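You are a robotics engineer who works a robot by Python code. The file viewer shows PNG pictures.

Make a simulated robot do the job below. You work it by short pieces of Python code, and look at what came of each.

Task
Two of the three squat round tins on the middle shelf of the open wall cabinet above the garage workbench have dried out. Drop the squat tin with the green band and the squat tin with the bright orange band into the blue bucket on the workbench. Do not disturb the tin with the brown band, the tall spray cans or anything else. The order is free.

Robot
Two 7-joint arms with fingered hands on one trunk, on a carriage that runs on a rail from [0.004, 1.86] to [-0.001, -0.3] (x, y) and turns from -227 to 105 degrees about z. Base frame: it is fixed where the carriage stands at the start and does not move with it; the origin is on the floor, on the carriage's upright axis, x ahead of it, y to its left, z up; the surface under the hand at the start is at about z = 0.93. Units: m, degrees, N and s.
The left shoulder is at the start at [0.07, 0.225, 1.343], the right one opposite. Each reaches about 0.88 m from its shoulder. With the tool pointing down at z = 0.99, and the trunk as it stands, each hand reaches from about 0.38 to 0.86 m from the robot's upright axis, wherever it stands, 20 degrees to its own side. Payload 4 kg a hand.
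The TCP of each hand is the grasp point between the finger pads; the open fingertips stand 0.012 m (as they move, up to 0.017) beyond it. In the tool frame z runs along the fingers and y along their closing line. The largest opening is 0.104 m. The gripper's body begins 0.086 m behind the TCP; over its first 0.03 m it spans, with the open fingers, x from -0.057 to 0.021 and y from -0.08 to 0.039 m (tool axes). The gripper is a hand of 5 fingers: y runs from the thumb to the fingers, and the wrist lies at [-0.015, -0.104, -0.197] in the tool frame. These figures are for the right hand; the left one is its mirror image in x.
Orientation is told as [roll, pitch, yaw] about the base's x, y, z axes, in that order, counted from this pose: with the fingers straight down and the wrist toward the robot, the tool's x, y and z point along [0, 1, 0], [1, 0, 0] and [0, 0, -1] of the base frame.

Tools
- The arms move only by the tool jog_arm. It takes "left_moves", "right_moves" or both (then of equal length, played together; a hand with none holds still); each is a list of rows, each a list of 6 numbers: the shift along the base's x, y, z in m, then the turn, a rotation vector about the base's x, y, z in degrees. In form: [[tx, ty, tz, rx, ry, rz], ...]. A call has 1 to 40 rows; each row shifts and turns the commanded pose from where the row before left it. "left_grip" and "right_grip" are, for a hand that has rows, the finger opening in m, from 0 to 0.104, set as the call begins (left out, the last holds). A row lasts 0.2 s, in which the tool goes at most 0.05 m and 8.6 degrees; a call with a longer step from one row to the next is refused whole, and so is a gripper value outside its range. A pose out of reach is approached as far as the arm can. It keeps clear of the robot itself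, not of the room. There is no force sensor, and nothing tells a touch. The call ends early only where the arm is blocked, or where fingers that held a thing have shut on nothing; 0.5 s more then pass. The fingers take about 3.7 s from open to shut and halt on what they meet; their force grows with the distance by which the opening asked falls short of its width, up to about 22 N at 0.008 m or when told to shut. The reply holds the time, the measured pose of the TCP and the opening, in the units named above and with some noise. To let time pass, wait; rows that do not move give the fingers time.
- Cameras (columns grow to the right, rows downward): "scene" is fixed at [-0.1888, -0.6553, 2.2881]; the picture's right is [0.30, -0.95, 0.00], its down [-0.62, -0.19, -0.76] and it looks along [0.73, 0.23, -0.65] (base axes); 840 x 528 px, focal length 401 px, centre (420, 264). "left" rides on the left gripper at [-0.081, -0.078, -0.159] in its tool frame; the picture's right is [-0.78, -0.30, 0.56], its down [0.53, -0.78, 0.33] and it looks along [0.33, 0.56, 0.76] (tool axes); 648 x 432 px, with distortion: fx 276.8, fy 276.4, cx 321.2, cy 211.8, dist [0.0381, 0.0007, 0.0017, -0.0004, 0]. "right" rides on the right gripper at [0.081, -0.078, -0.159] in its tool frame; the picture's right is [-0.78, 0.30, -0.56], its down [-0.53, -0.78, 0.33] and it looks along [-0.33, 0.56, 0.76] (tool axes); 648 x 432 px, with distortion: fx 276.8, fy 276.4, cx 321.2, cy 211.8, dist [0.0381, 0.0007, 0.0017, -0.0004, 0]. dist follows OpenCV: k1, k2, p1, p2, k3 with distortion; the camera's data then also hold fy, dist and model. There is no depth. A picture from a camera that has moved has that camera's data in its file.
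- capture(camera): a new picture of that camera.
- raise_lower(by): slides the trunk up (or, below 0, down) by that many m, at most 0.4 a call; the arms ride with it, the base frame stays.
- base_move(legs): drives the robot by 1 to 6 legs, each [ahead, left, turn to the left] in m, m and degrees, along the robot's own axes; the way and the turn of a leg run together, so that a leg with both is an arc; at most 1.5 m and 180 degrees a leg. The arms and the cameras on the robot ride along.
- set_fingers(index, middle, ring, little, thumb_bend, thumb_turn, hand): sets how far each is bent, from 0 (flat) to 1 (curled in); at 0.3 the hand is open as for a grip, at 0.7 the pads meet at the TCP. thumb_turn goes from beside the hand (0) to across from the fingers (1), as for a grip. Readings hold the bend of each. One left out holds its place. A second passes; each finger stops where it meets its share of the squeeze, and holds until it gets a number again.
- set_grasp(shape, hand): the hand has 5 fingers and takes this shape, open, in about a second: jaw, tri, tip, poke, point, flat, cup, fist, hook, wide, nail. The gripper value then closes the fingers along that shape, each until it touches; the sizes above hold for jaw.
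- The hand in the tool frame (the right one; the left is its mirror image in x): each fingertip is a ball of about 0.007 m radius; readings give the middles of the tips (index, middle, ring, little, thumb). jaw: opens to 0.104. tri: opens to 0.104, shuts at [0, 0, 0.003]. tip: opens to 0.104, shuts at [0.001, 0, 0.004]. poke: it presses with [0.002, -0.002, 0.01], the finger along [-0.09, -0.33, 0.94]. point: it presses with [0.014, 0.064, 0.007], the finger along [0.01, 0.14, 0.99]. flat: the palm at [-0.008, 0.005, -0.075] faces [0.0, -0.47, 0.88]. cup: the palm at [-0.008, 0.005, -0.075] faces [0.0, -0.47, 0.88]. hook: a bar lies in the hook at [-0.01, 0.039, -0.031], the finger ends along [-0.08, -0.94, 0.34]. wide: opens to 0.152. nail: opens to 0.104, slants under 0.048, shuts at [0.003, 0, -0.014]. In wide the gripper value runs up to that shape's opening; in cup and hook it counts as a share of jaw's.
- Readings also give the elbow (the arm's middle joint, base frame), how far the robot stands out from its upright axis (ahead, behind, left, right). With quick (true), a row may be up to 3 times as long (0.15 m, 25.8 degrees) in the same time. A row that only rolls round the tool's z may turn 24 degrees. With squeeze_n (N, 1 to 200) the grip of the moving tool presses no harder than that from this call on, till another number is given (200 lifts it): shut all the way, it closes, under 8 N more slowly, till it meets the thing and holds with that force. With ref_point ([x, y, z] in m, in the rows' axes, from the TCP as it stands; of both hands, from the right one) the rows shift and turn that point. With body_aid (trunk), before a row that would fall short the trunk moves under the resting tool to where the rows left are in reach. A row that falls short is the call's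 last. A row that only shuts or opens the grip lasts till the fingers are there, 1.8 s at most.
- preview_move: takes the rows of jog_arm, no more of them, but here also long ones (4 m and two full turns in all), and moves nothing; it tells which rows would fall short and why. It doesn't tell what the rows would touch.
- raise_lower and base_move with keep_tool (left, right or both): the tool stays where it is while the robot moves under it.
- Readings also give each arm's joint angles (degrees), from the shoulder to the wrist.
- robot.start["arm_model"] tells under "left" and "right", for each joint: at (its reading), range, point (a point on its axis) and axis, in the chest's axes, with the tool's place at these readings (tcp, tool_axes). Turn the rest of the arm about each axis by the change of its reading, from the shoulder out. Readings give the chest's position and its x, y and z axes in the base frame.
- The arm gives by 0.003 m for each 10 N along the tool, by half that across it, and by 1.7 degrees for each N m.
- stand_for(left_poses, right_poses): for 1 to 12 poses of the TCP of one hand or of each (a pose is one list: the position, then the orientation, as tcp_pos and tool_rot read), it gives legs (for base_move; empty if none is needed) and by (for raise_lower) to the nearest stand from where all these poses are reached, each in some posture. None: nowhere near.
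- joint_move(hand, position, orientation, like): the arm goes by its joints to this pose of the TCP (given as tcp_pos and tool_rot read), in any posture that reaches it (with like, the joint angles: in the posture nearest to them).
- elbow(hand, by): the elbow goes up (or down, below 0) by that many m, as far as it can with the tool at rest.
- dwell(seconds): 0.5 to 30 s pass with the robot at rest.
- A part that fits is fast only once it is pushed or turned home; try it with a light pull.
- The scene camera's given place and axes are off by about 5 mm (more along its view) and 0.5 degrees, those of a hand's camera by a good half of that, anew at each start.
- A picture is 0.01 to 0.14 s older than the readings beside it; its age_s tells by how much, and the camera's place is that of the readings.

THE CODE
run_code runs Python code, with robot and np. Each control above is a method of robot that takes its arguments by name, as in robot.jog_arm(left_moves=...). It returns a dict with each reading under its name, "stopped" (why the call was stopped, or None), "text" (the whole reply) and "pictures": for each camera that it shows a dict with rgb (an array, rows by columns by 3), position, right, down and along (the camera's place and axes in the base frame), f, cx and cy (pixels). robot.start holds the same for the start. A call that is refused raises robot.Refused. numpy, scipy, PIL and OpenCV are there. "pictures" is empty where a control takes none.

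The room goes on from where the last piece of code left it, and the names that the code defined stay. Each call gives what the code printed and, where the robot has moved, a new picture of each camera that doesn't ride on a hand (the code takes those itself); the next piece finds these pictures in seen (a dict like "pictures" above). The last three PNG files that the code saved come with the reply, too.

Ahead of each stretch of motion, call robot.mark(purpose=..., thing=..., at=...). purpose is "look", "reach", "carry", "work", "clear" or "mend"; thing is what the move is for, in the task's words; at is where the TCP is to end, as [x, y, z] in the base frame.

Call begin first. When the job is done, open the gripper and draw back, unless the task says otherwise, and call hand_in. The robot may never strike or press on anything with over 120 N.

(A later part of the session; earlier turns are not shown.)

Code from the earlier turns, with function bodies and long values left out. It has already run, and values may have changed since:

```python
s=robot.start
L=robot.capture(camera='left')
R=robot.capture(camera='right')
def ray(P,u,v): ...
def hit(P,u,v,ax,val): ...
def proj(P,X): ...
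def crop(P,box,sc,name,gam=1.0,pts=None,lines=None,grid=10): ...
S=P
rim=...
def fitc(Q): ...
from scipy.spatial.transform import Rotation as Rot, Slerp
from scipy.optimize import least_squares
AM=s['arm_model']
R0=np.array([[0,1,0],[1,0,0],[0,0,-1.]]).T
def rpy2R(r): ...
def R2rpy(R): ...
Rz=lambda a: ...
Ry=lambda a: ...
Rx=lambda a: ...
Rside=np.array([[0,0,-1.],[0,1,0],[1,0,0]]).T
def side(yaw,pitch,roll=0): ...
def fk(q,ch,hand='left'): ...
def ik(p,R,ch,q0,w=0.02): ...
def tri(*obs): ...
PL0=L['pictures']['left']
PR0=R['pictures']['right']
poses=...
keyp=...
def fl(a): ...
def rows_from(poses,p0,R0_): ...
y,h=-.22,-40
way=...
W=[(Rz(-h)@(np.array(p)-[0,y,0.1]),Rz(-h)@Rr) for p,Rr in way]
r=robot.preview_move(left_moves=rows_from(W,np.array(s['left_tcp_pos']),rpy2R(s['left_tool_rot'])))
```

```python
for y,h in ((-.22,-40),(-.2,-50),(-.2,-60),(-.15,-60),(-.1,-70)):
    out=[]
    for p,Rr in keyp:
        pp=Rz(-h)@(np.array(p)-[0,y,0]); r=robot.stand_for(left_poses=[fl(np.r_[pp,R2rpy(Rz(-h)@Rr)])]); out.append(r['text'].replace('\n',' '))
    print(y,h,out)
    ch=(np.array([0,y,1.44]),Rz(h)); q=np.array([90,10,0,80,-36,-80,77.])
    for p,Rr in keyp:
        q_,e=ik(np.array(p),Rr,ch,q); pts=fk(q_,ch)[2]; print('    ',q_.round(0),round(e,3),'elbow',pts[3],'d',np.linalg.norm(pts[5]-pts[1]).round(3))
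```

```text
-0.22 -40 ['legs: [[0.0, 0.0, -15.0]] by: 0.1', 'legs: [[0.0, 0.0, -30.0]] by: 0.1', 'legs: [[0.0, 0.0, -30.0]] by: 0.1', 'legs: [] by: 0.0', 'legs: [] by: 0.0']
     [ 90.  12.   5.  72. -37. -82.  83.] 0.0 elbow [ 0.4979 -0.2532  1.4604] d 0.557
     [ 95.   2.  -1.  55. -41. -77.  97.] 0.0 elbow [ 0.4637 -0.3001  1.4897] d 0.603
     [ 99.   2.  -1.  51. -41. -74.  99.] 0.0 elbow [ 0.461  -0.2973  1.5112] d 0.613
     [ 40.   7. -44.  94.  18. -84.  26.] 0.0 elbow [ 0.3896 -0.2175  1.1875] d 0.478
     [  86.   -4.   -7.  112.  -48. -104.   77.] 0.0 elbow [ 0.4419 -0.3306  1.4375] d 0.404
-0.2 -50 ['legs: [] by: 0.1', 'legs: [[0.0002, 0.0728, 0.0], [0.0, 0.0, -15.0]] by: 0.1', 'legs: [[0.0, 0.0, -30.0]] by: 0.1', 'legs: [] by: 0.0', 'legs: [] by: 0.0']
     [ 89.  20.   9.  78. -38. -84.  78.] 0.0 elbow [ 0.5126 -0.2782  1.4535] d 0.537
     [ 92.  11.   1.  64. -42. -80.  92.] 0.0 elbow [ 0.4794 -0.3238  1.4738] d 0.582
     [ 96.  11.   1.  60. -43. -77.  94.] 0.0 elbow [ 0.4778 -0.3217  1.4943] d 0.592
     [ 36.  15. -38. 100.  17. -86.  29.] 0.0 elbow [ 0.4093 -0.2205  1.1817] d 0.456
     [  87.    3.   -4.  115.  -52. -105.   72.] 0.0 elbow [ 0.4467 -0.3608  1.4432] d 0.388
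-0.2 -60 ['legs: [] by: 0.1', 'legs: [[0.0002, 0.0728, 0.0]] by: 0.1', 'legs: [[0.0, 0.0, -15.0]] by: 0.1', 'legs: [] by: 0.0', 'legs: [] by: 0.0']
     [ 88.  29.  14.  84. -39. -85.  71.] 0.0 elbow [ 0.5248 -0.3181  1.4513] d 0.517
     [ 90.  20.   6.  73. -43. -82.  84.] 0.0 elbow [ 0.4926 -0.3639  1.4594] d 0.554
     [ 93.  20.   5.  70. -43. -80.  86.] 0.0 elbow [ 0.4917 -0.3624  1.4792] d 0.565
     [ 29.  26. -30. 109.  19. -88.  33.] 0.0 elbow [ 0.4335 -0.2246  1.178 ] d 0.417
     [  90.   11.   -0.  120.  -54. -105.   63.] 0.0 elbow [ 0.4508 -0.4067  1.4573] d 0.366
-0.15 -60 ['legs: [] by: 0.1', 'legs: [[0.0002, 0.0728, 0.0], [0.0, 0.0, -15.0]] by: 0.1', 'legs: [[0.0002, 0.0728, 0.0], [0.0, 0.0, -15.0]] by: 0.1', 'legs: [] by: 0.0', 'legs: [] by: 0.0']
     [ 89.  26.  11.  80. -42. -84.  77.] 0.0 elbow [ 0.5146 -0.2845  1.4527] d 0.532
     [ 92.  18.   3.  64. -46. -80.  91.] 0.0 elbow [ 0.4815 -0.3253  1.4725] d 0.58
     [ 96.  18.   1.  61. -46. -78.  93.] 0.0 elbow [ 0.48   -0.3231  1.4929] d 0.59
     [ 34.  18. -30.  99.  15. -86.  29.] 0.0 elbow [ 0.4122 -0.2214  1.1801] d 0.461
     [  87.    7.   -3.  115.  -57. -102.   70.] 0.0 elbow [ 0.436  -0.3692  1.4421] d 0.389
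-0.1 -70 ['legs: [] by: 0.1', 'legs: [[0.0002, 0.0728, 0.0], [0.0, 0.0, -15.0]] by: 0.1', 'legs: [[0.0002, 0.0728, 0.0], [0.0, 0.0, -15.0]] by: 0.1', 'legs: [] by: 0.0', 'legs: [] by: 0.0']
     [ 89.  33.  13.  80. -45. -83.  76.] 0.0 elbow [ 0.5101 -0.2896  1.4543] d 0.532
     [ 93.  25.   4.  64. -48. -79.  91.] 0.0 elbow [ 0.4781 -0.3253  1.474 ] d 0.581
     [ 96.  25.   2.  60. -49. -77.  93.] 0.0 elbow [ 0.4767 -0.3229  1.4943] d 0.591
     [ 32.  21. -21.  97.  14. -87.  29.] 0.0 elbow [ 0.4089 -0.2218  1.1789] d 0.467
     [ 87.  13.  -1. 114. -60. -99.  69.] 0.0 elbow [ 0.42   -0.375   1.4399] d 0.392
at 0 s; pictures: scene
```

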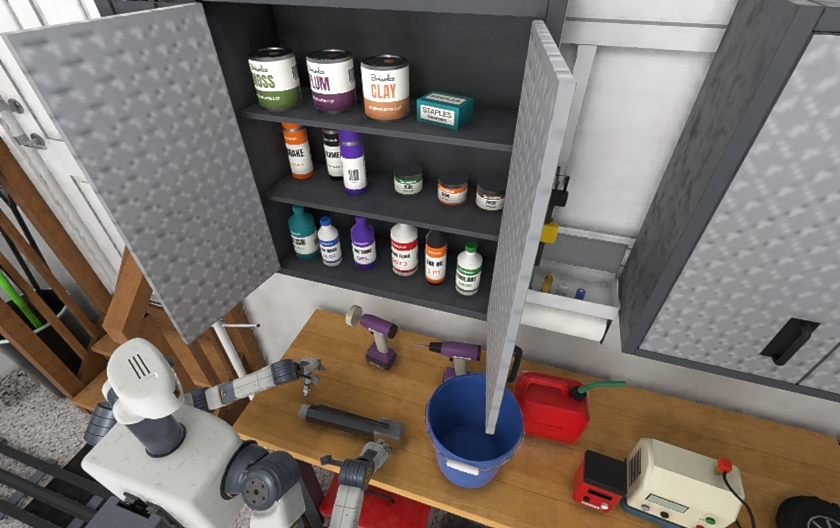

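```python
ch0=(np.array(s['chest position']),np.eye(3)); qs=np.array(s['left_joint angles'])
for qt in ([90,12,5,72,-37,-82,83],[95,2,-1,55,-41,-77,97],[99,2,-1,51,-41,-74,99],[96,11,1,60,-43,-77,94],[100,11,1,30,-43,-70,94]):
    W=[fk(qs+(np.array(qt)-qs)*t,ch0)[:2] for t in np.linspace(0,1,31)[1:]]
    r=robot.preview_move(left_moves=rows_from(W,np.array(s['left_tcp_pos']),rpy2R(s['left_tool_rot'])))
    print(qt,r['text'])
```

```text
[90, 12, 5, 72, -37, -82, 83] every row is in reach
left fingertips at the last pose, as now bent (base frame): [[0.681, 0.543, 1.64], [0.677, 0.545, 1.623], [0.668, 0.546, 1.608], [0.646, 0.54, 1.599], [0.697, 0.428, 1.624]]
[95, 2, -1, 55, -41, -77, 97] every row is in reach
left fingertips at the last pose, as now bent (base frame): [[0.771, 0.417, 1.639], [0.767, 0.419, 1.623], [0.759, 0.421, 1.608], [0.737, 0.417, 1.598], [0.777, 0.301, 1.625]]
[99, 2, -1, 51, -41, -74, 99] every row is in reach
left fingertips at the last pose, as now bent (base frame): [[0.769, 0.416, 1.675], [0.767, 0.418, 1.658], [0.759, 0.42, 1.642], [0.738, 0.416, 1.631], [0.774, 0.3, 1.66]]
[96, 11, 1, 60, -43, -77, 94] every row is in reach
left fingertips at the last pose, as now bent (base frame): [[0.697, 0.537, 1.675], [0.694, 0.539, 1.658], [0.687, 0.539, 1.642], [0.666, 0.532, 1.631], [0.724, 0.424, 1.66]]
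[100, 11, 1, 30, -43, -70, 94] every row is in reach
left fingertips at the last pose, as now bent (base frame): [[0.802, 0.545, 1.544], [0.793, 0.546, 1.529], [0.78, 0.547, 1.517], [0.757, 0.541, 1.514], [0.814, 0.43, 1.523]]
at 0 s; pictures: scene
```

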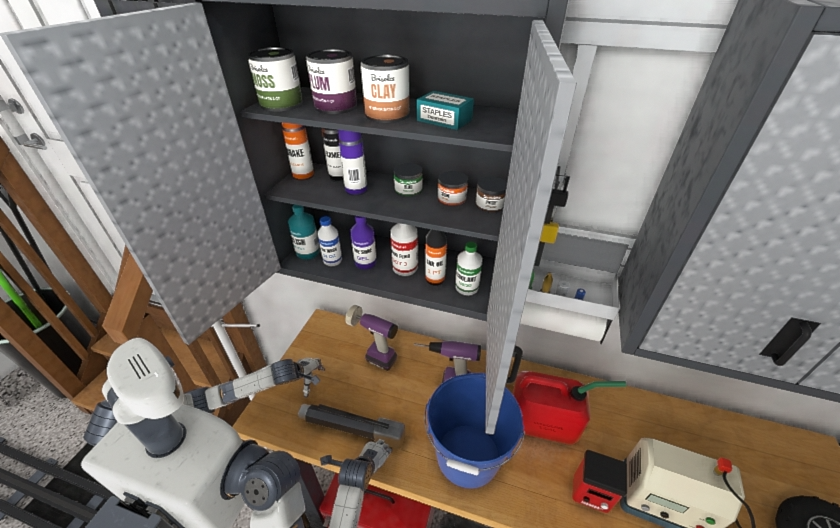

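```python
# left-hand spheres in tool frame
HS=np.array([[-.006,.068,.003,.01],[.011,.068,.004,.01],[.028,.068,0,.01],[.043,.066,-.019,.01],[0,-.068,.002,.01],
 [-.012,.066,-.035,.012],[.017,.066,-.035,.012],[.046,.062,-.045,.012],[-.008,.04,-.065,.016],[.017,.04,-.065,.016],[.042,.036,-.07,.016],
 [0,-.058,-.03,.012],[0,-.04,-.06,.018],[0,0,-.09,.022],[.035,0,-.09,.022],[.015,-.04,-.115,.04],[.015,-.075,-.16,.045],[.015,-.104,-.197,.05],[-.081,-.078,-.159,.028]])
def sd_box(Q,lo,hi):
    lo=np.array(lo);hi=np.array(hi); d=np.abs(Q-(lo+hi)/2)-(hi-lo)/2
    return np.linalg.norm(np.maximum(d,0),axis=1)+np.minimum(d.max(1),0)
def sd_door(Q,a,b,z0,t=.01):
    a=np.array(a);b=np.array(b); u=(b-a); Ln=np.linalg.norm(u); u/=Ln; n=np.array([-u[1],u[0]])
    return sd_box(np.c_[(Q[:,:2]-a)@u,(Q[:,:2]-a)@n,Q[:,2]],[0,-t,z0],[Ln,t,2.17])
G=dict(xf=.635,xs=.66,zs=1.678,zu=1.908,zb=1.375,B=np.array([.438,-.623]),zr=1.2)
def sd_bucket(Q):
    r=np.linalg.norm(Q[:,:2]-G['B'],axis=1); p=np.c_[r,Q[:,2]]; a=np.array([.10,.93]); b=np.array([.134,G['zr']])
    t=np.clip((p-a)@(b-a)/((b-a)@(b-a)),0,1); return np.linalg.norm(p-a-t[:,None]*(b-a),axis=1)-.004
def sds(Q):
    return dict(bottom=sd_box(Q,[G['xf'],-.63,G['zb']],[.9,.12,G['zb']+.04]),low=sd_box(Q,[G['xs'],-.63,G['zb']],[.9,.12,G['zs']]),up=sd_box(Q,[G['xs'],-.63,G['zu']],[.9,.12,2.2]),
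      rdoor=sd_door(Q,(.644,-.611),(.295,-.672),G['zb']),ldoor=sd_door(Q,(.645,.115),(.30,.2),G['zb']),bucket=sd_bucket(Q),
      bench=sd_box(Q,[.28,-.45,0],[.9,.18,1.02]),drills=sd_box(Q,[.65,-.65,.9],[.8,0.02,1.18]))
def body(q,ch,tin=False):
    p,R_,pts=fk(q,ch); Q=[HS[:,:3]@R_.T+p]; r=[HS[:,3]]
    t=np.linspace(0,1,6)[:,None]
    Q+= [pts[1]+(pts[3]-pts[1])*t,pts[3]+(pts[5]-pts[3])*t]; r+=[np.full(6,.06),np.full(6,.05)]
    if tin: Q.append([p+R_@[.016,0,0]]); r.append([.058])
    return np.vstack(Q),np.concatenate(r),p,R_,pts
def clear(q,ch,tin=False):
    Q,r,*_=body(q,ch,tin); return {k:float((v-r).min()) for k,v in sds(Q).items()}
rg=np.array(AM['left']['range'])
def opt(qa,qb,ch,N=10,tin=False,m=.06,mb=None,init=None):
    X0=np.linspace(qa,qb,N+2)[1:-1] if init is None else init
    def f(x):
        X=np.vstack([qa,x.reshape(N,7),qb]); res=[]; Ps=[]
        for i,q in enumerate(X):
            Q,r,p,R_,pts=body(q,ch,tin); Ps.append(np.r_[p,.15*R_.ravel()])
            if 0<i<=N:
                for k,v in sds(Q).items(): res.append([60*np.linalg.norm(np.maximum((mb if (mb and k=='bucket') else m)-(v-r),0))])
                res.append(.2*np.maximum(np.maximum(rg[:,0]+14-q,q-rg[:,1]+10),0))
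        Ps=np.array(Ps)
        res+=[.015*np.diff(X,axis=0).ravel(),.02*np.diff(X,2,axis=0).ravel(),4*np.diff(Ps,axis=0).ravel(),8*np.diff(Ps,2,axis=0).ravel()]
        return np.concatenate(res)
    r=least_squares(f,X0.ravel(),max_nfev=25); return np.vstack([qa,r.x.reshape(N,7),qb])
def show(X,ch,tin=False):
    for q in X:
        p,R_,pts=fk(q,ch); c=clear(q,ch,tin); k=sorted(c,key=c.get)[:2]
        print(q.round(0),p.round(3),'ypr',Rot.from_matrix(R_@Rside.T).as_euler('ZYX',degrees=True).round(0),'el',pts[3].round(2),[(a,round(c[a],3)) for a in k])
import time
for y,h in ((-.18,-42),):
    ch=(np.array([0,y,1.44]),Rz(h)); t=time.time()
    qa,e=ik(np.array([.477,-.25,1.08]),Rz(-22)@R0,ch,qs)
    qb,e2=ik(np.array([.60,-.29,1.79]),side(-32,-3,5),ch,np.array([90,12,5,100,-37,-100,83.]))
    X=opt(qa,qb,ch); print(e,e2,time.time()-t); show(X,ch)
```

```text
3.2126963098958044e-05 4.831021045384073e-06 4.348448276519775
[  6.  56. -35. 137.  13. -88.  74.] [ 0.477 -0.25   1.08 ] ypr [  78.   90. -170.] el [0.42 0.12 1.25] [('bench', 0.046), ('ldoor', 0.064)]
[ 14.  46. -35. 134.   5. -92.  74.] [ 0.498 -0.314  1.119] ypr [-56.  80.  53.] el [0.42 0.07 1.21] [('drills', 0.068), ('bench', 0.077)]
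[ 20.  37. -36. 134.  -3. -96.  74.] [ 0.506 -0.366  1.172] ypr [-55.  69.  51.] el [0.41 0.01 1.18] [('drills', 0.062), ('bench', 0.103)]
[ 25.  29. -37. 134. -13. -98.  75.] [ 0.507 -0.407  1.234] ypr [-54.  59.  48.] el [ 0.41 -0.04  1.17] [('bucket', 0.076), ('drills', 0.092)]
[  31.   21.  -38.  134.  -21. -100.   75.] [ 0.504 -0.436  1.303] ypr [-53.  48.  46.] el [ 0.41 -0.1   1.17] [('bottom', 0.071), ('bucket', 0.073)]
[  37.   15.  -37.  134.  -29. -101.   74.] [ 0.502 -0.45   1.377] ypr [-52.  38.  43.] el [ 0.41 -0.15  1.18] [('bottom', 0.06), ('low', 0.085)]
[  43.   10.  -35.  134.  -35. -101.   75.] [ 0.506 -0.447  1.453] ypr [-50.  27.  39.] el [ 0.42 -0.19  1.21] [('bottom', 0.079), ('low', 0.083)]
[  51.    7.  -32.  132.  -39. -101.   75.] [ 0.515 -0.431  1.53 ] ypr [-47.  18.  35.] el [ 0.43 -0.22  1.24] [('low', 0.079), ('bottom', 0.134)]
[  59.    4.  -27.  130.  -42. -101.   76.] [ 0.526 -0.407  1.604] ypr [-44.   9.  30.] el [ 0.44 -0.25  1.28] [('low', 0.072), ('bottom', 0.159)]
[  68.    3.  -22.  125.  -45. -101.   77.] [ 0.543 -0.374  1.674] ypr [-40.   2.  23.] el [ 0.45 -0.27  1.33] [('low', 0.06), ('bottom', 0.132)]
[  78.    3.  -16.  118.  -45. -101.   80.] [ 0.569 -0.335  1.738] ypr [-36.  -2.  15.] el [ 0.46 -0.28  1.39] [('low', 0.06), ('bottom', 0.116)]
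[  88.    4.  -10.  108.  -45. -103.   84.] [ 0.6  -0.29  1.79] ypr [-32.  -3.   5.] el [ 0.47 -0.27  1.45] [('low', 0.073), ('up', 0.098)]
at 0 s; pictures: none, as the robot has not moved
```

```python
HR=HS.copy(); HR[:,0]*=-1
QR=HR[:,:3]@R0.T+np.array(s['right_tcp_pos'])+[0,0,.1]
for t in np.linspace(0,1,9):
    h=-27*t; y=-.10*t
    Q=QR@Rz(h).T+[0,y,0]; c=clear(qs,(np.array([0,y,1.44]),Rz(h))); k=sorted(c,key=c.get)[:3]
    print(round(t,2),'right-bucket',(sd_bucket(Q)-HR[:,3]).min().round(3),[(a,round(c[a],3)) for a in k])
pA,RA,_=fk(qs,(np.array([0,-.1,1.44]),Rz(-27))); print(pA)
ch=(np.array([0,-.18,1.44]),Rz(-42)); qa,e=ik(pA,RA,ch,qs); show([qa],ch)
for p,Rr in keyp:
    q_,e=ik(np.array(p),Rr,ch,np.array([90,10,0,80,-36,-80,77.])); show([q_],ch)
```

```text
0.0 right-bucket 0.109 [('bench', 0.044), ('drills', 0.052), ('ldoor', 0.092)]
0.12 right-bucket 0.087 [('bench', 0.044), ('drills', 0.052), ('ldoor', 0.076)]
0.25 right-bucket 0.073 [('bench', 0.044), ('drills', 0.054), ('ldoor', 0.063)]
0.38 right-bucket 0.067 [('bench', 0.044), ('ldoor', 0.055), ('drills', 0.058)]
0.5 right-bucket 0.07 [('bench', 0.044), ('ldoor', 0.05), ('drills', 0.063)]
0.62 right-bucket 0.081 [('bench', 0.044), ('ldoor', 0.052), ('drills', 0.07)]
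0.75 right-bucket 0.096 [('bench', 0.044), ('ldoor', 0.062), ('drills', 0.08)]
0.88 right-bucket 0.111 [('bench', 0.044), ('ldoor', 0.078), ('drills', 0.091)]
1.0 right-bucket 0.129 [('bench', 0.044), ('bucket', 0.093), ('ldoor', 0.098)]
[ 0.4575 -0.3484  1.0779]
[ 19.  37. -43. 128.   7. -96.  65.] [ 0.458 -0.348  1.078] ypr [ 34.  90. 151.] el [0.41 0.02 1.18] [('bench', 0.044), ('bucket', 0.093)]
[ 91.  11.   3.  69. -39. -81.  87.] [ 0.835 -0.295  1.73 ] ypr [-30.  15.   5.] el [ 0.49 -0.23  1.46] [('low', 0.011), ('up', 0.037)]
[ 98.   2.  -3.  48. -43. -75. 102.] [ 0.82 -0.44  1.73] ypr [-35.  15.   5.] el [ 0.46 -0.28  1.5 ] [('low', 0.011), ('up', 0.037)]
[101.   2.  -3.  44. -44. -72. 104.] [ 0.82 -0.44  1.76] ypr [-35.  12.   5.] el [ 0.45 -0.27  1.53] [('up', 0.015), ('low', 0.04)]
[ 41.   3. -41.  87.  15. -82.  24.] [ 0.43 -0.61  1.12] ypr [ 13.  90. 165.] el [ 0.38 -0.22  1.19] [('bucket', 0.026), ('rdoor', 0.094)]
[  86.   -5.   -9.  108.  -51. -102.   81.] [ 0.58 -0.33  1.77] ypr [-35.   0.   5.] el [ 0.43 -0.31  1.43] [('low', 0.068), ('up', 0.122)]
at 0 s; pictures: none, as the robot has not moved
```

```python
c=np.array([.07,-.225,1.3426]); ax=np.array([-.7457,0,.6663]); e1=np.array([0,1,0.]); e2=np.cross(ax,e1)
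th=np.linspace(0,2*np.pi,25)
ring=lambda c,a,b,r:c+r*(np.cos(th)[:,None]*a+np.sin(th)[:,None]*b)
crop(S,(200,420,330,528),8,'a.png',0.8,lines=[proj(S,ring(c+ax*d,e1,e2,.05)) for d in (-.05,.1)],grid=20)
cl=np.array([.07,.225,0]); al=np.array([.8144,0,.5803]); SH=np.vstack([ring(cl+al*d,e1,np.cross(al,e1),.053) for d in (-.1,0,.06)])
for H,Y in ((-27,-.1),(-26,-.12),(-25,-.13),(-24,-.15)):
    a=[];b=[]
    for t in np.linspace(0,1,21):
        h=H*t;y=Y*t; a.append((sd_bucket(QR@Rz(h).T+[0,y,0])-HR[:,3]).min()); b.append(sd_door(SH@Rz(h).T+[0,y,1.44],(.635,.10),(.292,.183),1.37).min())
    print(H,Y,min(a),min(b),clear(qs,(np.array([0,Y,1.44]),Rz(H)))['bucket'])
```

```text
-27 -0.1 0.06687220631658786 0.08085561921894706 0.09266646203081529
-26 -0.12 0.060626449257248624 0.0880927797911123 0.07872359532422832
-25 -0.13 0.05667944474595439 0.09199279569787407 0.0738786961657542
-24 -0.15 0.04991410423706659 0.09829004608815627 0.060464026171163934
at 0 s; pictures: a.png
```

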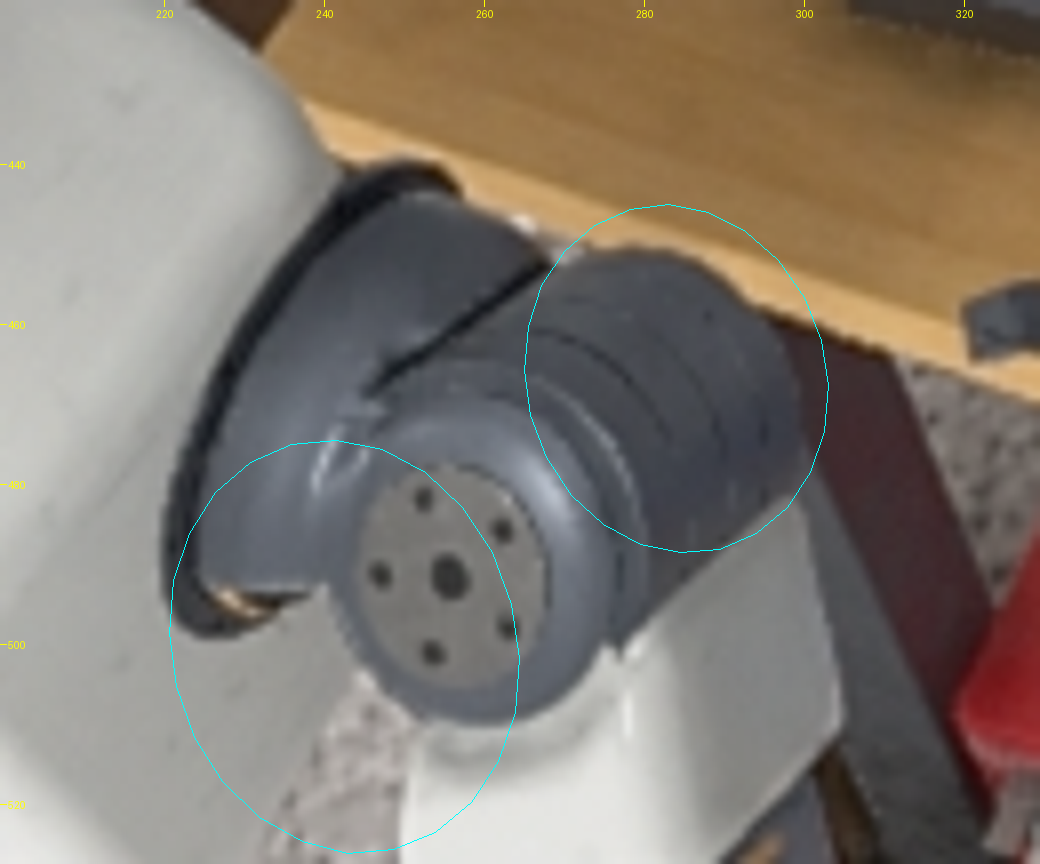

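```python
robot.mark(purpose='reach',thing='squat tin with the green band',at=[0.825,-0.297,1.73])
r=robot.raise_lower(by=0.10); print(r['text'])
if r['stopped'] is None and r['left_tcp_pos'][2]>1.07:
    r=robot.base_move(legs=[[0.0257,-0.107,-27]]); print(r['text'])
```

```text
time: 1.8
left_tcp_pos: [0.5205, -0.0138, 1.0808]
left_tool_rot: [0.0, -0.1, -0.1]
left_finger_gap: 0.1037
left_shape: jaw
left_bend: [0.3, 0.3, 0.3, 0.3, 0.3, 0.97]
left_fingertips: [[-0.006, 0.058, 0.0034], [0.0111, 0.0591, 0.0038], [0.0279, 0.0594, 0.0004], [0.0432, 0.0574, -0.0189], [-0.0005, -0.0583, 0.0014]]
left_joint angles: [35.5, 10.4, -56.6, 102.7, 4.4, -93.1, 57.3]
left_elbow: [0.2765, 0.2696, 1.1718]
right_tcp_pos: [0.2992, -0.3398, 1.0801]
right_tool_rot: [0.0, 0.0, 0.0]
right_finger_gap: 0.1039
right_shape: jaw
right_bend: [0.3, 0.3, 0.3, 0.3, 0.3, 0.97]
right_fingertips: [[0.0064, 0.0581, 0.0033], [-0.0114, 0.0596, 0.0046], [-0.0284, 0.059, -0.0001], [-0.0435, 0.0572, -0.0192], [0.0, -0.0593, 0.0019]]
right_joint angles: [-41.8, 26.4, 25.6, 143.8, 32.6, -68.9, 8.0]
right_elbow: [-0.1168, -0.3817, 1.2081]
trunk travel left (down, up): [-0.938, 0.002]
robot x, y, heading: [-0.0014, 0.0021, 0.1]
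stands out: [0.597, 0.228, 2.08, 0.521]
chest position: [0.0005, 0.0004, 1.4419]
chest axes: [[1.0, 0.0, -0.0001], [0.0, 1.0, 0.0], [0.0001, 0.0, 1.0]]
time: 4.1
left_tcp_pos: [0.4574, -0.3554, 1.0822]
left_tool_rot: [0.0, 0.0, -26.8]
left_finger_gap: 0.1037
left_shape: jaw
left_bend: [0.3, 0.3, 0.3, 0.3, 0.3, 0.97]
left_fingertips: [[-0.006, 0.058, 0.0034], [0.0111, 0.0591, 0.0038], [0.0279, 0.0594, 0.0004], [0.0432, 0.0574, -0.0189], [-0.0005, -0.0583, 0.0014]]
left_joint angles: [35.6, 10.4, -56.5, 102.7, 4.5, -93.2, 57.3]
left_elbow: [0.364, 0.0086, 1.1756]
right_tcp_pos: [0.1119, -0.5452, 1.0805]
right_tool_rot: [0.0, 0.0, -26.8]
right_finger_gap: 0.1039
right_shape: jaw
right_bend: [0.3, 0.3, 0.3, 0.3, 0.3, 0.97]
right_fingertips: [[0.0064, 0.0581, 0.0033], [-0.0114, 0.0596, 0.0046], [-0.0284, 0.059, -0.0001], [-0.0435, 0.0572, -0.0192], [0.0, -0.0593, 0.0019]]
right_joint angles: [-41.8, 26.5, 25.7, 143.9, 32.7, -69.0, 8.0]
right_elbow: [-0.2794, -0.3973, 1.2089]
trunk travel left (down, up): [-0.938, 0.002]
robot x, y, heading: [-0.0025, -0.1093, -27.0]
stands out: [0.596, 1.096, 2.01, 0.459]
chest position: [-0.0017, -0.1069, 1.4422]
chest axes: [[0.8922, -0.4517, 0.0002], [0.4517, 0.8922, 0.0009], [-0.0006, -0.0007, 1.0]]
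at 4 s; pictures: scene
```

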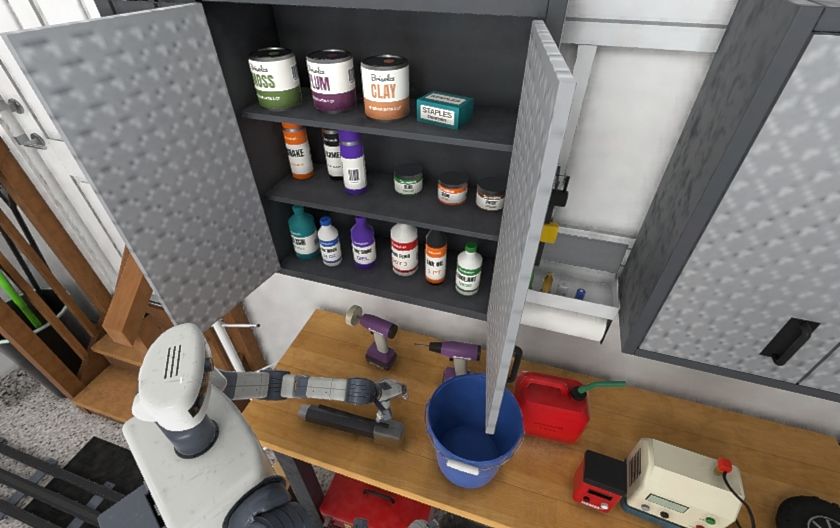

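```python
def cap(n='left'): return robot.capture(camera=n)['pictures'][n]
PR1=cap('right')
r=robot.base_move(legs=[[0.051,-0.074,-15]],keep_tool='left'); print(r['text'])
PL1=cap()
ex=np.array([1.,0,0]);ey=np.array([0,1.,0]);ez=np.array([0,0,1.])
def vis(P,X):
    X=np.array(X); d=X-P['position']; m=(d@P['along'])/np.linalg.norm(d,axis=1)>0.45
    return proj(P,X[m]) if m.sum()>1 else np.zeros((2,2))
def bl(P): return [vis(P,ring(np.r_[G['B'],G['zr']],ex,ey,.137)),vis(P,ring(np.r_[G['B'],.935],ex,ey,.103))]
crop(PL1,(0,0,648,432),2,'a.png',lines=bl(PL1),grid=50); crop(PR1,(0,0,648,432),2,'b.png',lines=bl(PR1),grid=50)
```

```text
time: 6.8
left_tcp_pos: [0.4566, -0.3539, 1.0817]
left_tool_rot: [-0.2, -0.2, -26.7]
left_finger_gap: 0.1037
left_shape: jaw
left_bend: [0.3, 0.3, 0.3, 0.3, 0.3, 0.97]
left_fingertips: [[-0.006, 0.058, 0.0034], [0.0111, 0.0591, 0.0038], [0.0279, 0.0594, 0.0004], [0.0432, 0.0574, -0.0189], [-0.0005, -0.0583, 0.0014]]
left_joint angles: [17.5, 38.9, -41.9, 129.0, 7.8, -95.3, 65.1]
left_elbow: [0.4084, 0.0117, 1.1862]
right_tcp_pos: [-0.0033, -0.6486, 1.0801]
right_tool_rot: [0.0, 0.0, -41.8]
right_finger_gap: 0.1039
right_shape: jaw
right_bend: [0.3, 0.3, 0.3, 0.3, 0.3, 0.97]
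right_fingertips: [[0.0064, 0.0581, 0.0033], [-0.0114, 0.0596, 0.0046], [-0.0284, 0.059, -0.0001], [-0.0435, 0.0572, -0.0192], [0.0, -0.0593, 0.0019]]
right_joint angles: [-41.8, 26.5, 25.8, 143.9, 32.8, -69.1, 8.1]
right_elbow: [-0.3434, -0.4031, 1.2064]
trunk travel left (down, up): [-0.937, 0.003]
robot x, y, heading: [-0.0023, -0.1993, -41.7]
stands out: [0.519, 1.609, 1.784, 0.458]
chest position: [-0.0002, -0.1977, 1.4422]
chest axes: [[0.745, -0.667, 0.0003], [0.667, 0.745, -0.0002], [-0.0001, 0.0003, 1.0]]
at 7 s; pictures: scene, a.png, b.png
```

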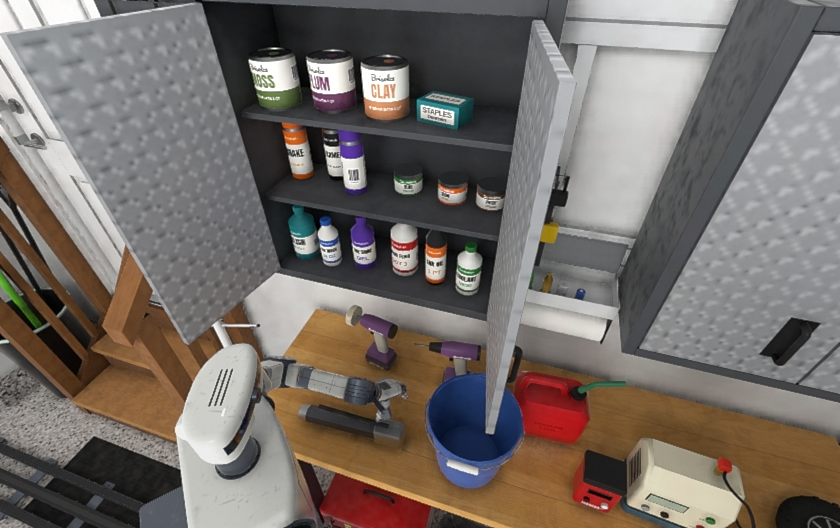

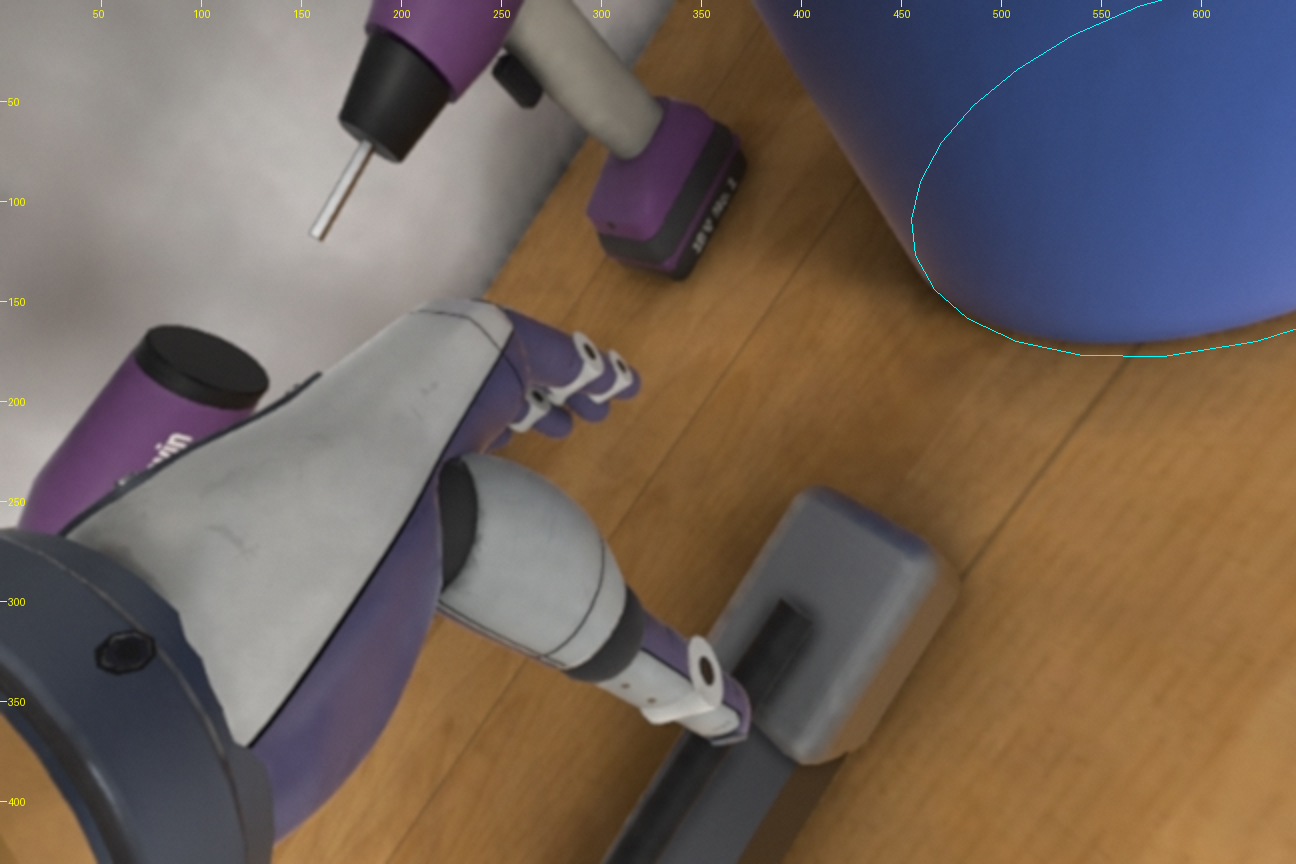

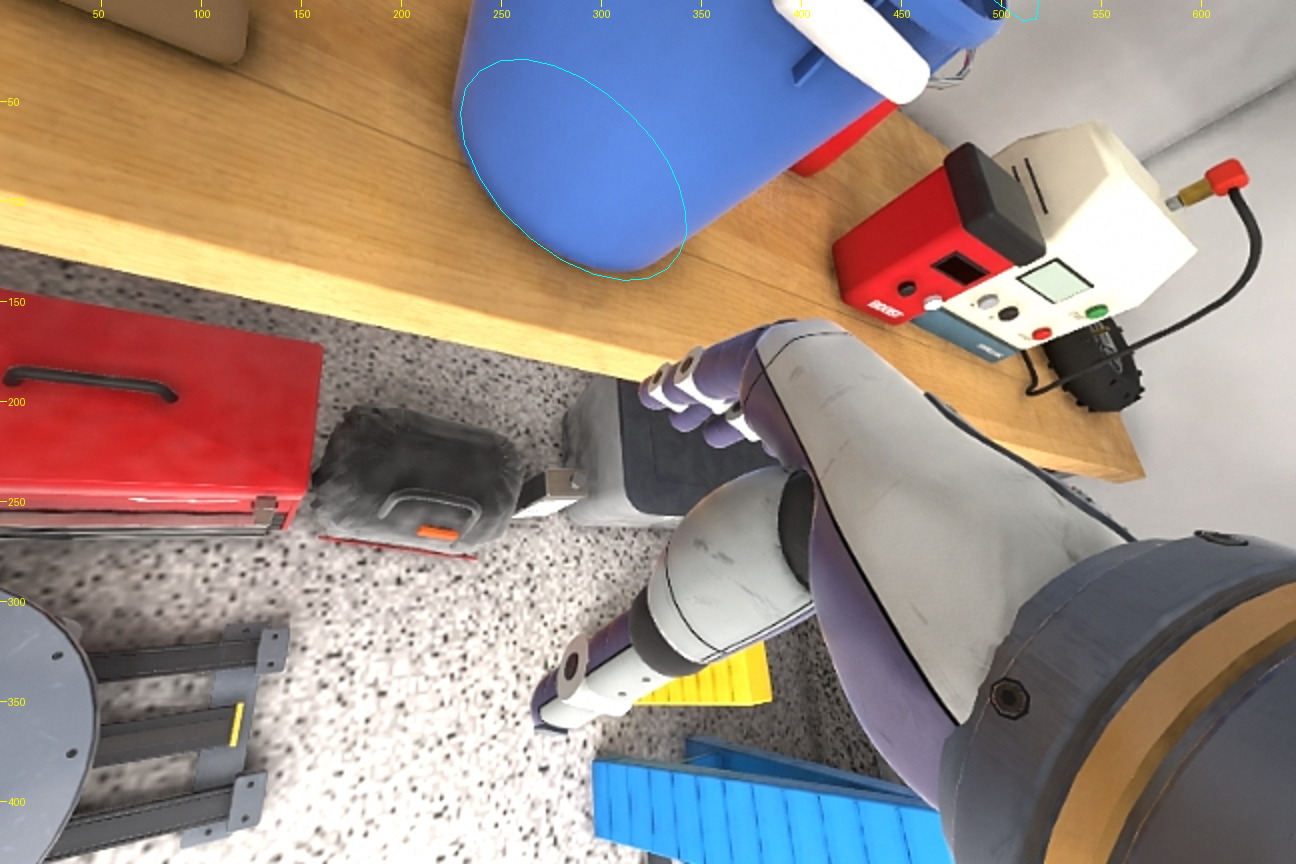

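```python
from scipy.interpolate import CubicSpline
def chest(r): return (np.array(r['chest position']),np.array(r['chest axes']).T)
def cur(r): return np.array(r['left_tcp_pos']),rpy2R(r['left_tool_rot'])
def resample(poses,dp=.04,da=7.,ease=True):
    P_=np.array([p for p,_ in poses]); Rs=Rot.from_matrix(np.array([x for _,x in poses]))
    c=np.maximum(np.linalg.norm(np.diff(P_,axis=0),axis=1)/dp,np.degrees((Rs[1:]*Rs[:-1].inv()).magnitude())/da); c=np.r_[0,np.cumsum(c+1e-9)]
    n=max(1,int(np.ceil(c[-1]+(1 if ease else 0)))); w=np.ones(n)
    if ease and n>2: w[0]=w[-1]=.5
    t=np.minimum(np.cumsum(w)/w.sum()*c[-1],c[-1]); sl=Slerp(c,Rs)
    return [(np.array([np.interp(x,c,P_[:,k]) for k in range(3)]),sl(x).as_matrix()) for x in t]
def dense(X,ch):
    cs=CubicSpline(np.linspace(0,1,len(X)),X); return [fk(q,ch)[:2] for q in cs(np.linspace(0,1,120))]
ch=chest(r); qn=np.array(r['left_joint angles']); print(fk(qn,ch)[0],cur(r)[0])
qa,_=ik(*cur(r),ch,qn)
PRE=(np.array([.59,-.29,1.785]),side(-32,0,5))
qb,e2=ik(*PRE,ch,np.array([90,12,5,100,-37,-100,83.]))
X=opt(qa,qb,ch,m=.07); show(X,ch)
W=resample(dense(X,ch)); rows=rows_from(W,*cur(r)); print(len(rows)); print(robot.preview_move(left_moves=rows)['text'])
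print([(i,w[0].round(2)) for i,w in enumerate(W)])
```

```text
[ 0.4581 -0.356   1.0816] [ 0.4566 -0.3539  1.0817]
[ 17.  39. -42. 129.   8. -95.  65.] [ 0.457 -0.354  1.082] ypr [-72.  90.  45.] el [0.41 0.01 1.19] [('bench', 0.048), ('bucket', 0.09)]
[  19.   29.  -32.  131.   -1. -100.   40.] [ 0.495 -0.377  1.153] ypr [  6.  78. 131.] el [ 0.39 -0.04  1.16] [('bucket', 0.07), ('drills', 0.073)]
[  23.   18.  -25.  132.   -8. -101.   18.] [ 0.513 -0.402  1.224] ypr [  1.  67. 134.] el [ 0.37 -0.1   1.15] [('bucket', 0.069), ('bench', 0.069)]
[  27.    6.  -22.  133.  -15. -101.   -0.] [ 0.507 -0.43   1.288] ypr [ -4.  59. 135.] el [ 0.35 -0.17  1.15] [('bottom', 0.069), ('bench', 0.069)]
[  32.   -3.  -19.  134.  -21. -100.  -12.] [ 0.505 -0.443  1.352] ypr [-10.  53. 130.] el [ 0.33 -0.23  1.17] [('bottom', 0.069), ('bench', 0.085)]
[ 39.  -8. -17. 134. -24. -99. -14.] [ 0.513 -0.443  1.418] ypr [-15.  47. 121.] el [ 0.33 -0.27  1.19] [('bottom', 0.08), ('low', 0.088)]
[ 46.  -9. -15. 134. -27. -98. -10.] [ 0.523 -0.433  1.484] ypr [-20.  41. 108.] el [ 0.35 -0.29  1.22] [('low', 0.08), ('bottom', 0.127)]
[ 53.  -9. -13. 134. -31. -97.  -0.] [ 0.528 -0.413  1.55 ] ypr [-26.  35.  91.] el [ 0.37 -0.31  1.26] [('low', 0.075), ('bucket', 0.133)]
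[ 61.  -8. -12. 133. -36. -97.  13.] [ 0.532 -0.388  1.614] ypr [-31.  27.  72.] el [ 0.39 -0.32  1.3 ] [('low', 0.071), ('bucket', 0.136)]
[ 70.  -5. -11. 129. -40. -98.  31.] [ 0.542 -0.358  1.677] ypr [-34.  18.  51.] el [ 0.42 -0.32  1.34] [('low', 0.07), ('bottom', 0.156)]
[  79.   -1.  -10.  121.  -43. -101.   54.] [ 0.565 -0.326  1.733] ypr [-35.   9.  30.] el [ 0.45 -0.31  1.4 ] [('low', 0.073), ('bottom', 0.126)]
[  89.    5.  -10.  110.  -45. -108.   79.] [ 0.59  -0.29   1.785] ypr [-32.  -0.   5.] el [ 0.47 -0.29  1.46] [('low', 0.076), ('up', 0.106)]
27
every row is in reach
left fingertips at the last pose, as now bent (base frame): [[0.624, -0.244, 1.796], [0.626, -0.243, 1.779], [0.624, -0.238, 1.762], [0.607, -0.23, 1.747], [0.562, -0.342, 1.779]]
[(0, array([ 0.47, -0.36,  1.1 ])), (1, array([ 0.48, -0.37,  1.13])), (2, array([ 0.5 , -0.38,  1.17])), (3, array([ 0.51, -0.39,  1.2 ])), (4, array([ 0.51, -0.41,  1.24])), (5, array([ 0.51, -0.43,  1.28])), (6, array([ 0.5 , -0.44,  1.31])), (7, array([ 0.5 , -0.44,  1.35])), (8, array([ 0.51, -0.44,  1.39])), (9, array([ 0.52, -0.44,  1.43])), (10, array([ 0.52, -0.44,  1.47])), (11, array([ 0.52, -0.43,  1.5 ])), (12, array([ 0.53, -0.42,  1.53])), (13, array([ 0.53, -0.41,  1.56])), (14, array([ 0.53, -0.4 ,  1.58])), (15, array([ 0.53, -0.39,  1.61])), (16, array([ 0.53, -0.38,  1.63])), (17, array([ 0.54, -0.37,  1.65])), (18, array([ 0.54, -0.36,  1.67])), (19, array([ 0.55, -0.35,  1.69])), (20, array([ 0.55, -0.34,  1.71])), (21, array([ 0.56, -0.33,  1.72])), (22, array([ 0.57, -0.32,  1.74])), (23, array([ 0.57, -0.31,  1.75])), (24, array([ 0.58, -0.3 ,  1.77])), (25, array([ 0.59, -0.29,  1.78])), (26, array([ 0.59, -0.29,  1.79]))]
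at 7 s; pictures: scene
```

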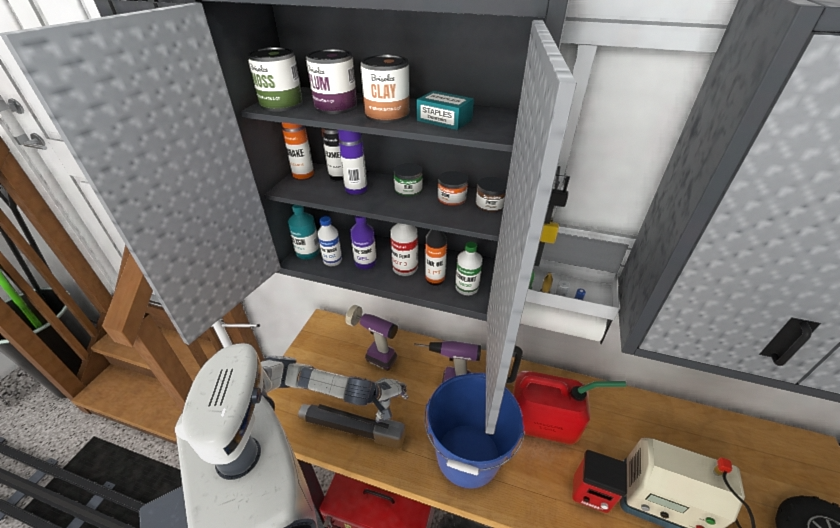

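```python
def opt(qa,qb,ch,N=10,tin=False,m=.06,mb=None,init=None,wj=np.array([1,1,1,1,1.5,1,4.])):
    X0=np.linspace(qa,qb,N+2)[1:-1] if init is None else init
    def f(x):
        X=np.vstack([qa,x.reshape(N,7),qb]); res=[]; Ps=[]
        for i,q in enumerate(X):
            Q,r,p,R_,pts=body(q,ch,tin); Ps.append(np.r_[p,.15*R_.ravel()])
            if 0<i<=N:
                for k,v in sds(Q).items(): res.append([60*np.linalg.norm(np.maximum((mb or {}).get(k,m)-(v-r),0))])
                res.append(.2*np.maximum(np.maximum(rg[:,0]+14-q,q-rg[:,1]+8),0))
        Ps=np.array(Ps)
        res+=[.015*(wj*np.diff(X,axis=0)).ravel(),.02*(wj*np.diff(X,2,axis=0)).ravel(),4*np.diff(Ps,axis=0).ravel(),8*np.diff(Ps,2,axis=0).ravel()]
        return np.concatenate(res)
    r=least_squares(f,X0.ravel(),max_nfev=60); return np.vstack([qa,r.x.reshape(N,7),qb])
X=opt(qa,qb,ch,m=.06); show(X,ch)
W=resample(dense(X,ch)); rows=rows_from(W,*cur(r)); print(len(rows)); print(robot.preview_move(left_moves=rows)['text'])
print([(i,w[0].round(2)) for i,w in enumerate(W)])
```

```text
[ 17.  39. -42. 129.   8. -95.  65.] [ 0.457 -0.354  1.082] ypr [-72.  90.  45.] el [0.41 0.01 1.19] [('bench', 0.048), ('bucket', 0.09)]
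[ 22.  35. -40. 133.   2. -98.  67.] [ 0.469 -0.391  1.148] ypr [-59.  79.  56.] el [ 0.41 -0.02  1.18] [('bucket', 0.067), ('drills', 0.096)]
[  27.   30.  -38.  135.   -3. -100.   68.] [ 0.479 -0.423  1.217] ypr [-58.  67.  53.] el [ 0.42 -0.06  1.18] [('bucket', 0.061), ('bench', 0.1)]
[  32.   25.  -37.  136.   -9. -101.   69.] [ 0.489 -0.447  1.287] ypr [-58.  56.  50.] el [ 0.43 -0.1   1.19] [('bucket', 0.065), ('bottom', 0.085)]
[  38.   21.  -35.  136.  -14. -101.   70.] [ 0.497 -0.462  1.359] ypr [-57.  46.  48.] el [ 0.43 -0.14  1.2 ] [('bottom', 0.06), ('low', 0.085)]
[  44.   17.  -33.  136.  -19. -101.   71.] [ 0.506 -0.463  1.432] ypr [-55.  35.  45.] el [ 0.44 -0.17  1.22] [('bottom', 0.065), ('low', 0.079)]
[  50.   14.  -31.  135.  -24. -101.   73.] [ 0.515 -0.452  1.505] ypr [-53.  24.  41.] el [ 0.45 -0.2   1.24] [('low', 0.074), ('bottom', 0.116)]
[  56.   11.  -28.  134.  -29. -100.   74.] [ 0.523 -0.433  1.575] ypr [-50.  15.  37.] el [ 0.45 -0.23  1.27] [('low', 0.07), ('bottom', 0.148)]
[  63.    8.  -24.  131.  -34. -100.   75.] [ 0.532 -0.407  1.641] ypr [-47.   6.  32.] el [ 0.46 -0.25  1.31] [('low', 0.064), ('bottom', 0.128)]
[  71.    6.  -20.  126.  -38. -100.   76.] [ 0.546 -0.374  1.7  ] ypr [-42.  -0.  25.] el [ 0.46 -0.27  1.35] [('low', 0.059), ('bottom', 0.114)]
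[  79.    4.  -14.  120.  -42. -101.   78.] [ 0.569 -0.336  1.747] ypr [-37.  -2.  16.] el [ 0.47 -0.29  1.39] [('low', 0.065), ('bottom', 0.109)]
[  89.    5.  -10.  110.  -45. -108.   79.] [ 0.59  -0.29   1.785] ypr [-32.  -0.   5.] el [ 0.47 -0.29  1.46] [('low', 0.076), ('up', 0.106)]
22
every row is in reach
left fingertips at the last pose, as now bent (base frame): [[0.623, -0.244, 1.796], [0.626, -0.242, 1.779], [0.624, -0.238, 1.762], [0.607, -0.23, 1.747], [0.561, -0.342, 1.779]]
[(0, array([ 0.46, -0.36,  1.1 ])), (1, array([ 0.47, -0.38,  1.13])), (2, array([ 0.47, -0.4 ,  1.16])), (3, array([ 0.48, -0.41,  1.2 ])), (4, array([ 0.48, -0.43,  1.23])), (5, array([ 0.49, -0.44,  1.27])), (6, array([ 0.49, -0.45,  1.31])), (7, array([ 0.5 , -0.46,  1.34])), (8, array([ 0.5 , -0.46,  1.38])), (9, array([ 0.5 , -0.46,  1.42])), (10, array([ 0.51, -0.46,  1.46])), (11, array([ 0.51, -0.45,  1.49])), (12, array([ 0.52, -0.45,  1.53])), (13, array([ 0.52, -0.44,  1.57])), (14, array([ 0.53, -0.42,  1.6 ])), (15, array([ 0.53, -0.41,  1.64])), (16, array([ 0.54, -0.39,  1.67])), (17, array([ 0.55, -0.37,  1.7 ])), (18, array([ 0.56, -0.35,  1.73])), (19, array([ 0.57, -0.33,  1.76])), (20, array([ 0.59, -0.3 ,  1.78])), (21, array([ 0.59, -0.29,  1.79]))]
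at 7 s; pictures: scene
```

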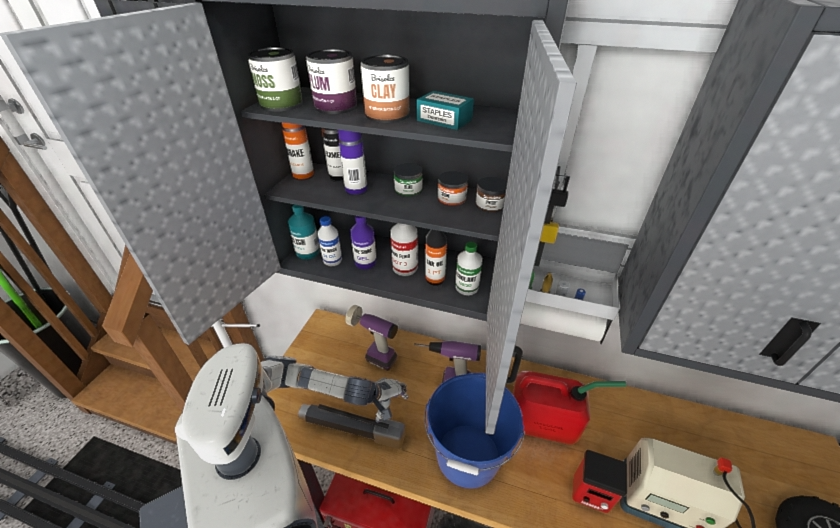

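```python
def brief(r): print({k:r[k] for k in ('stopped','time','left_tcp_pos','left_tool_rot','left_finger_gap','left_bend','left_joint angles','left_elbow','chest position')})
robot.mark(purpose='reach',thing='squat tin with the green band',at=[0.825,-0.297,1.73])
r=robot.jog_arm(left_moves=rows[:8]); brief(r); print(list(r['pictures']))
PL2=cap()
def seg(a,b,n=30): return np.linspace(a,b,n)
def model_lines(P):
    l=bl(P)
    for x,z in ((G['xf'],G['zb']),(G['xs'],G['zs']),(G['xs'],G['zu'])): l.append(vis(P,seg([x,-.6,z],[x,.09,z])))
    l.append(vis(P,seg([.644,-.602,G['zb']],[.295,-.663,G['zb']])))
    return l
crop(PL2,(0,0,648,432),2,'a.png',.7,lines=model_lines(PL2),grid=50)
```

```text
{'stopped': None, 'time': 8.9, 'left_tcp_pos': [0.4969, -0.4602, 1.3405], 'left_tool_rot': [-30.9, -30.0, -6.9], 'left_finger_gap': 0.1039, 'left_bend': [0.3, 0.3, 0.3, 0.3, 0.3, 0.97], 'left_joint angles': [38.5, 24.4, -38.1, 135.9, -11.2, -101.2, 73.2], 'left_elbow': [0.4417, -0.1153, 1.2052], 'chest position': [-0.0002, -0.1981, 1.4427]}
[]
at 9 s; pictures: scene, a.png
```

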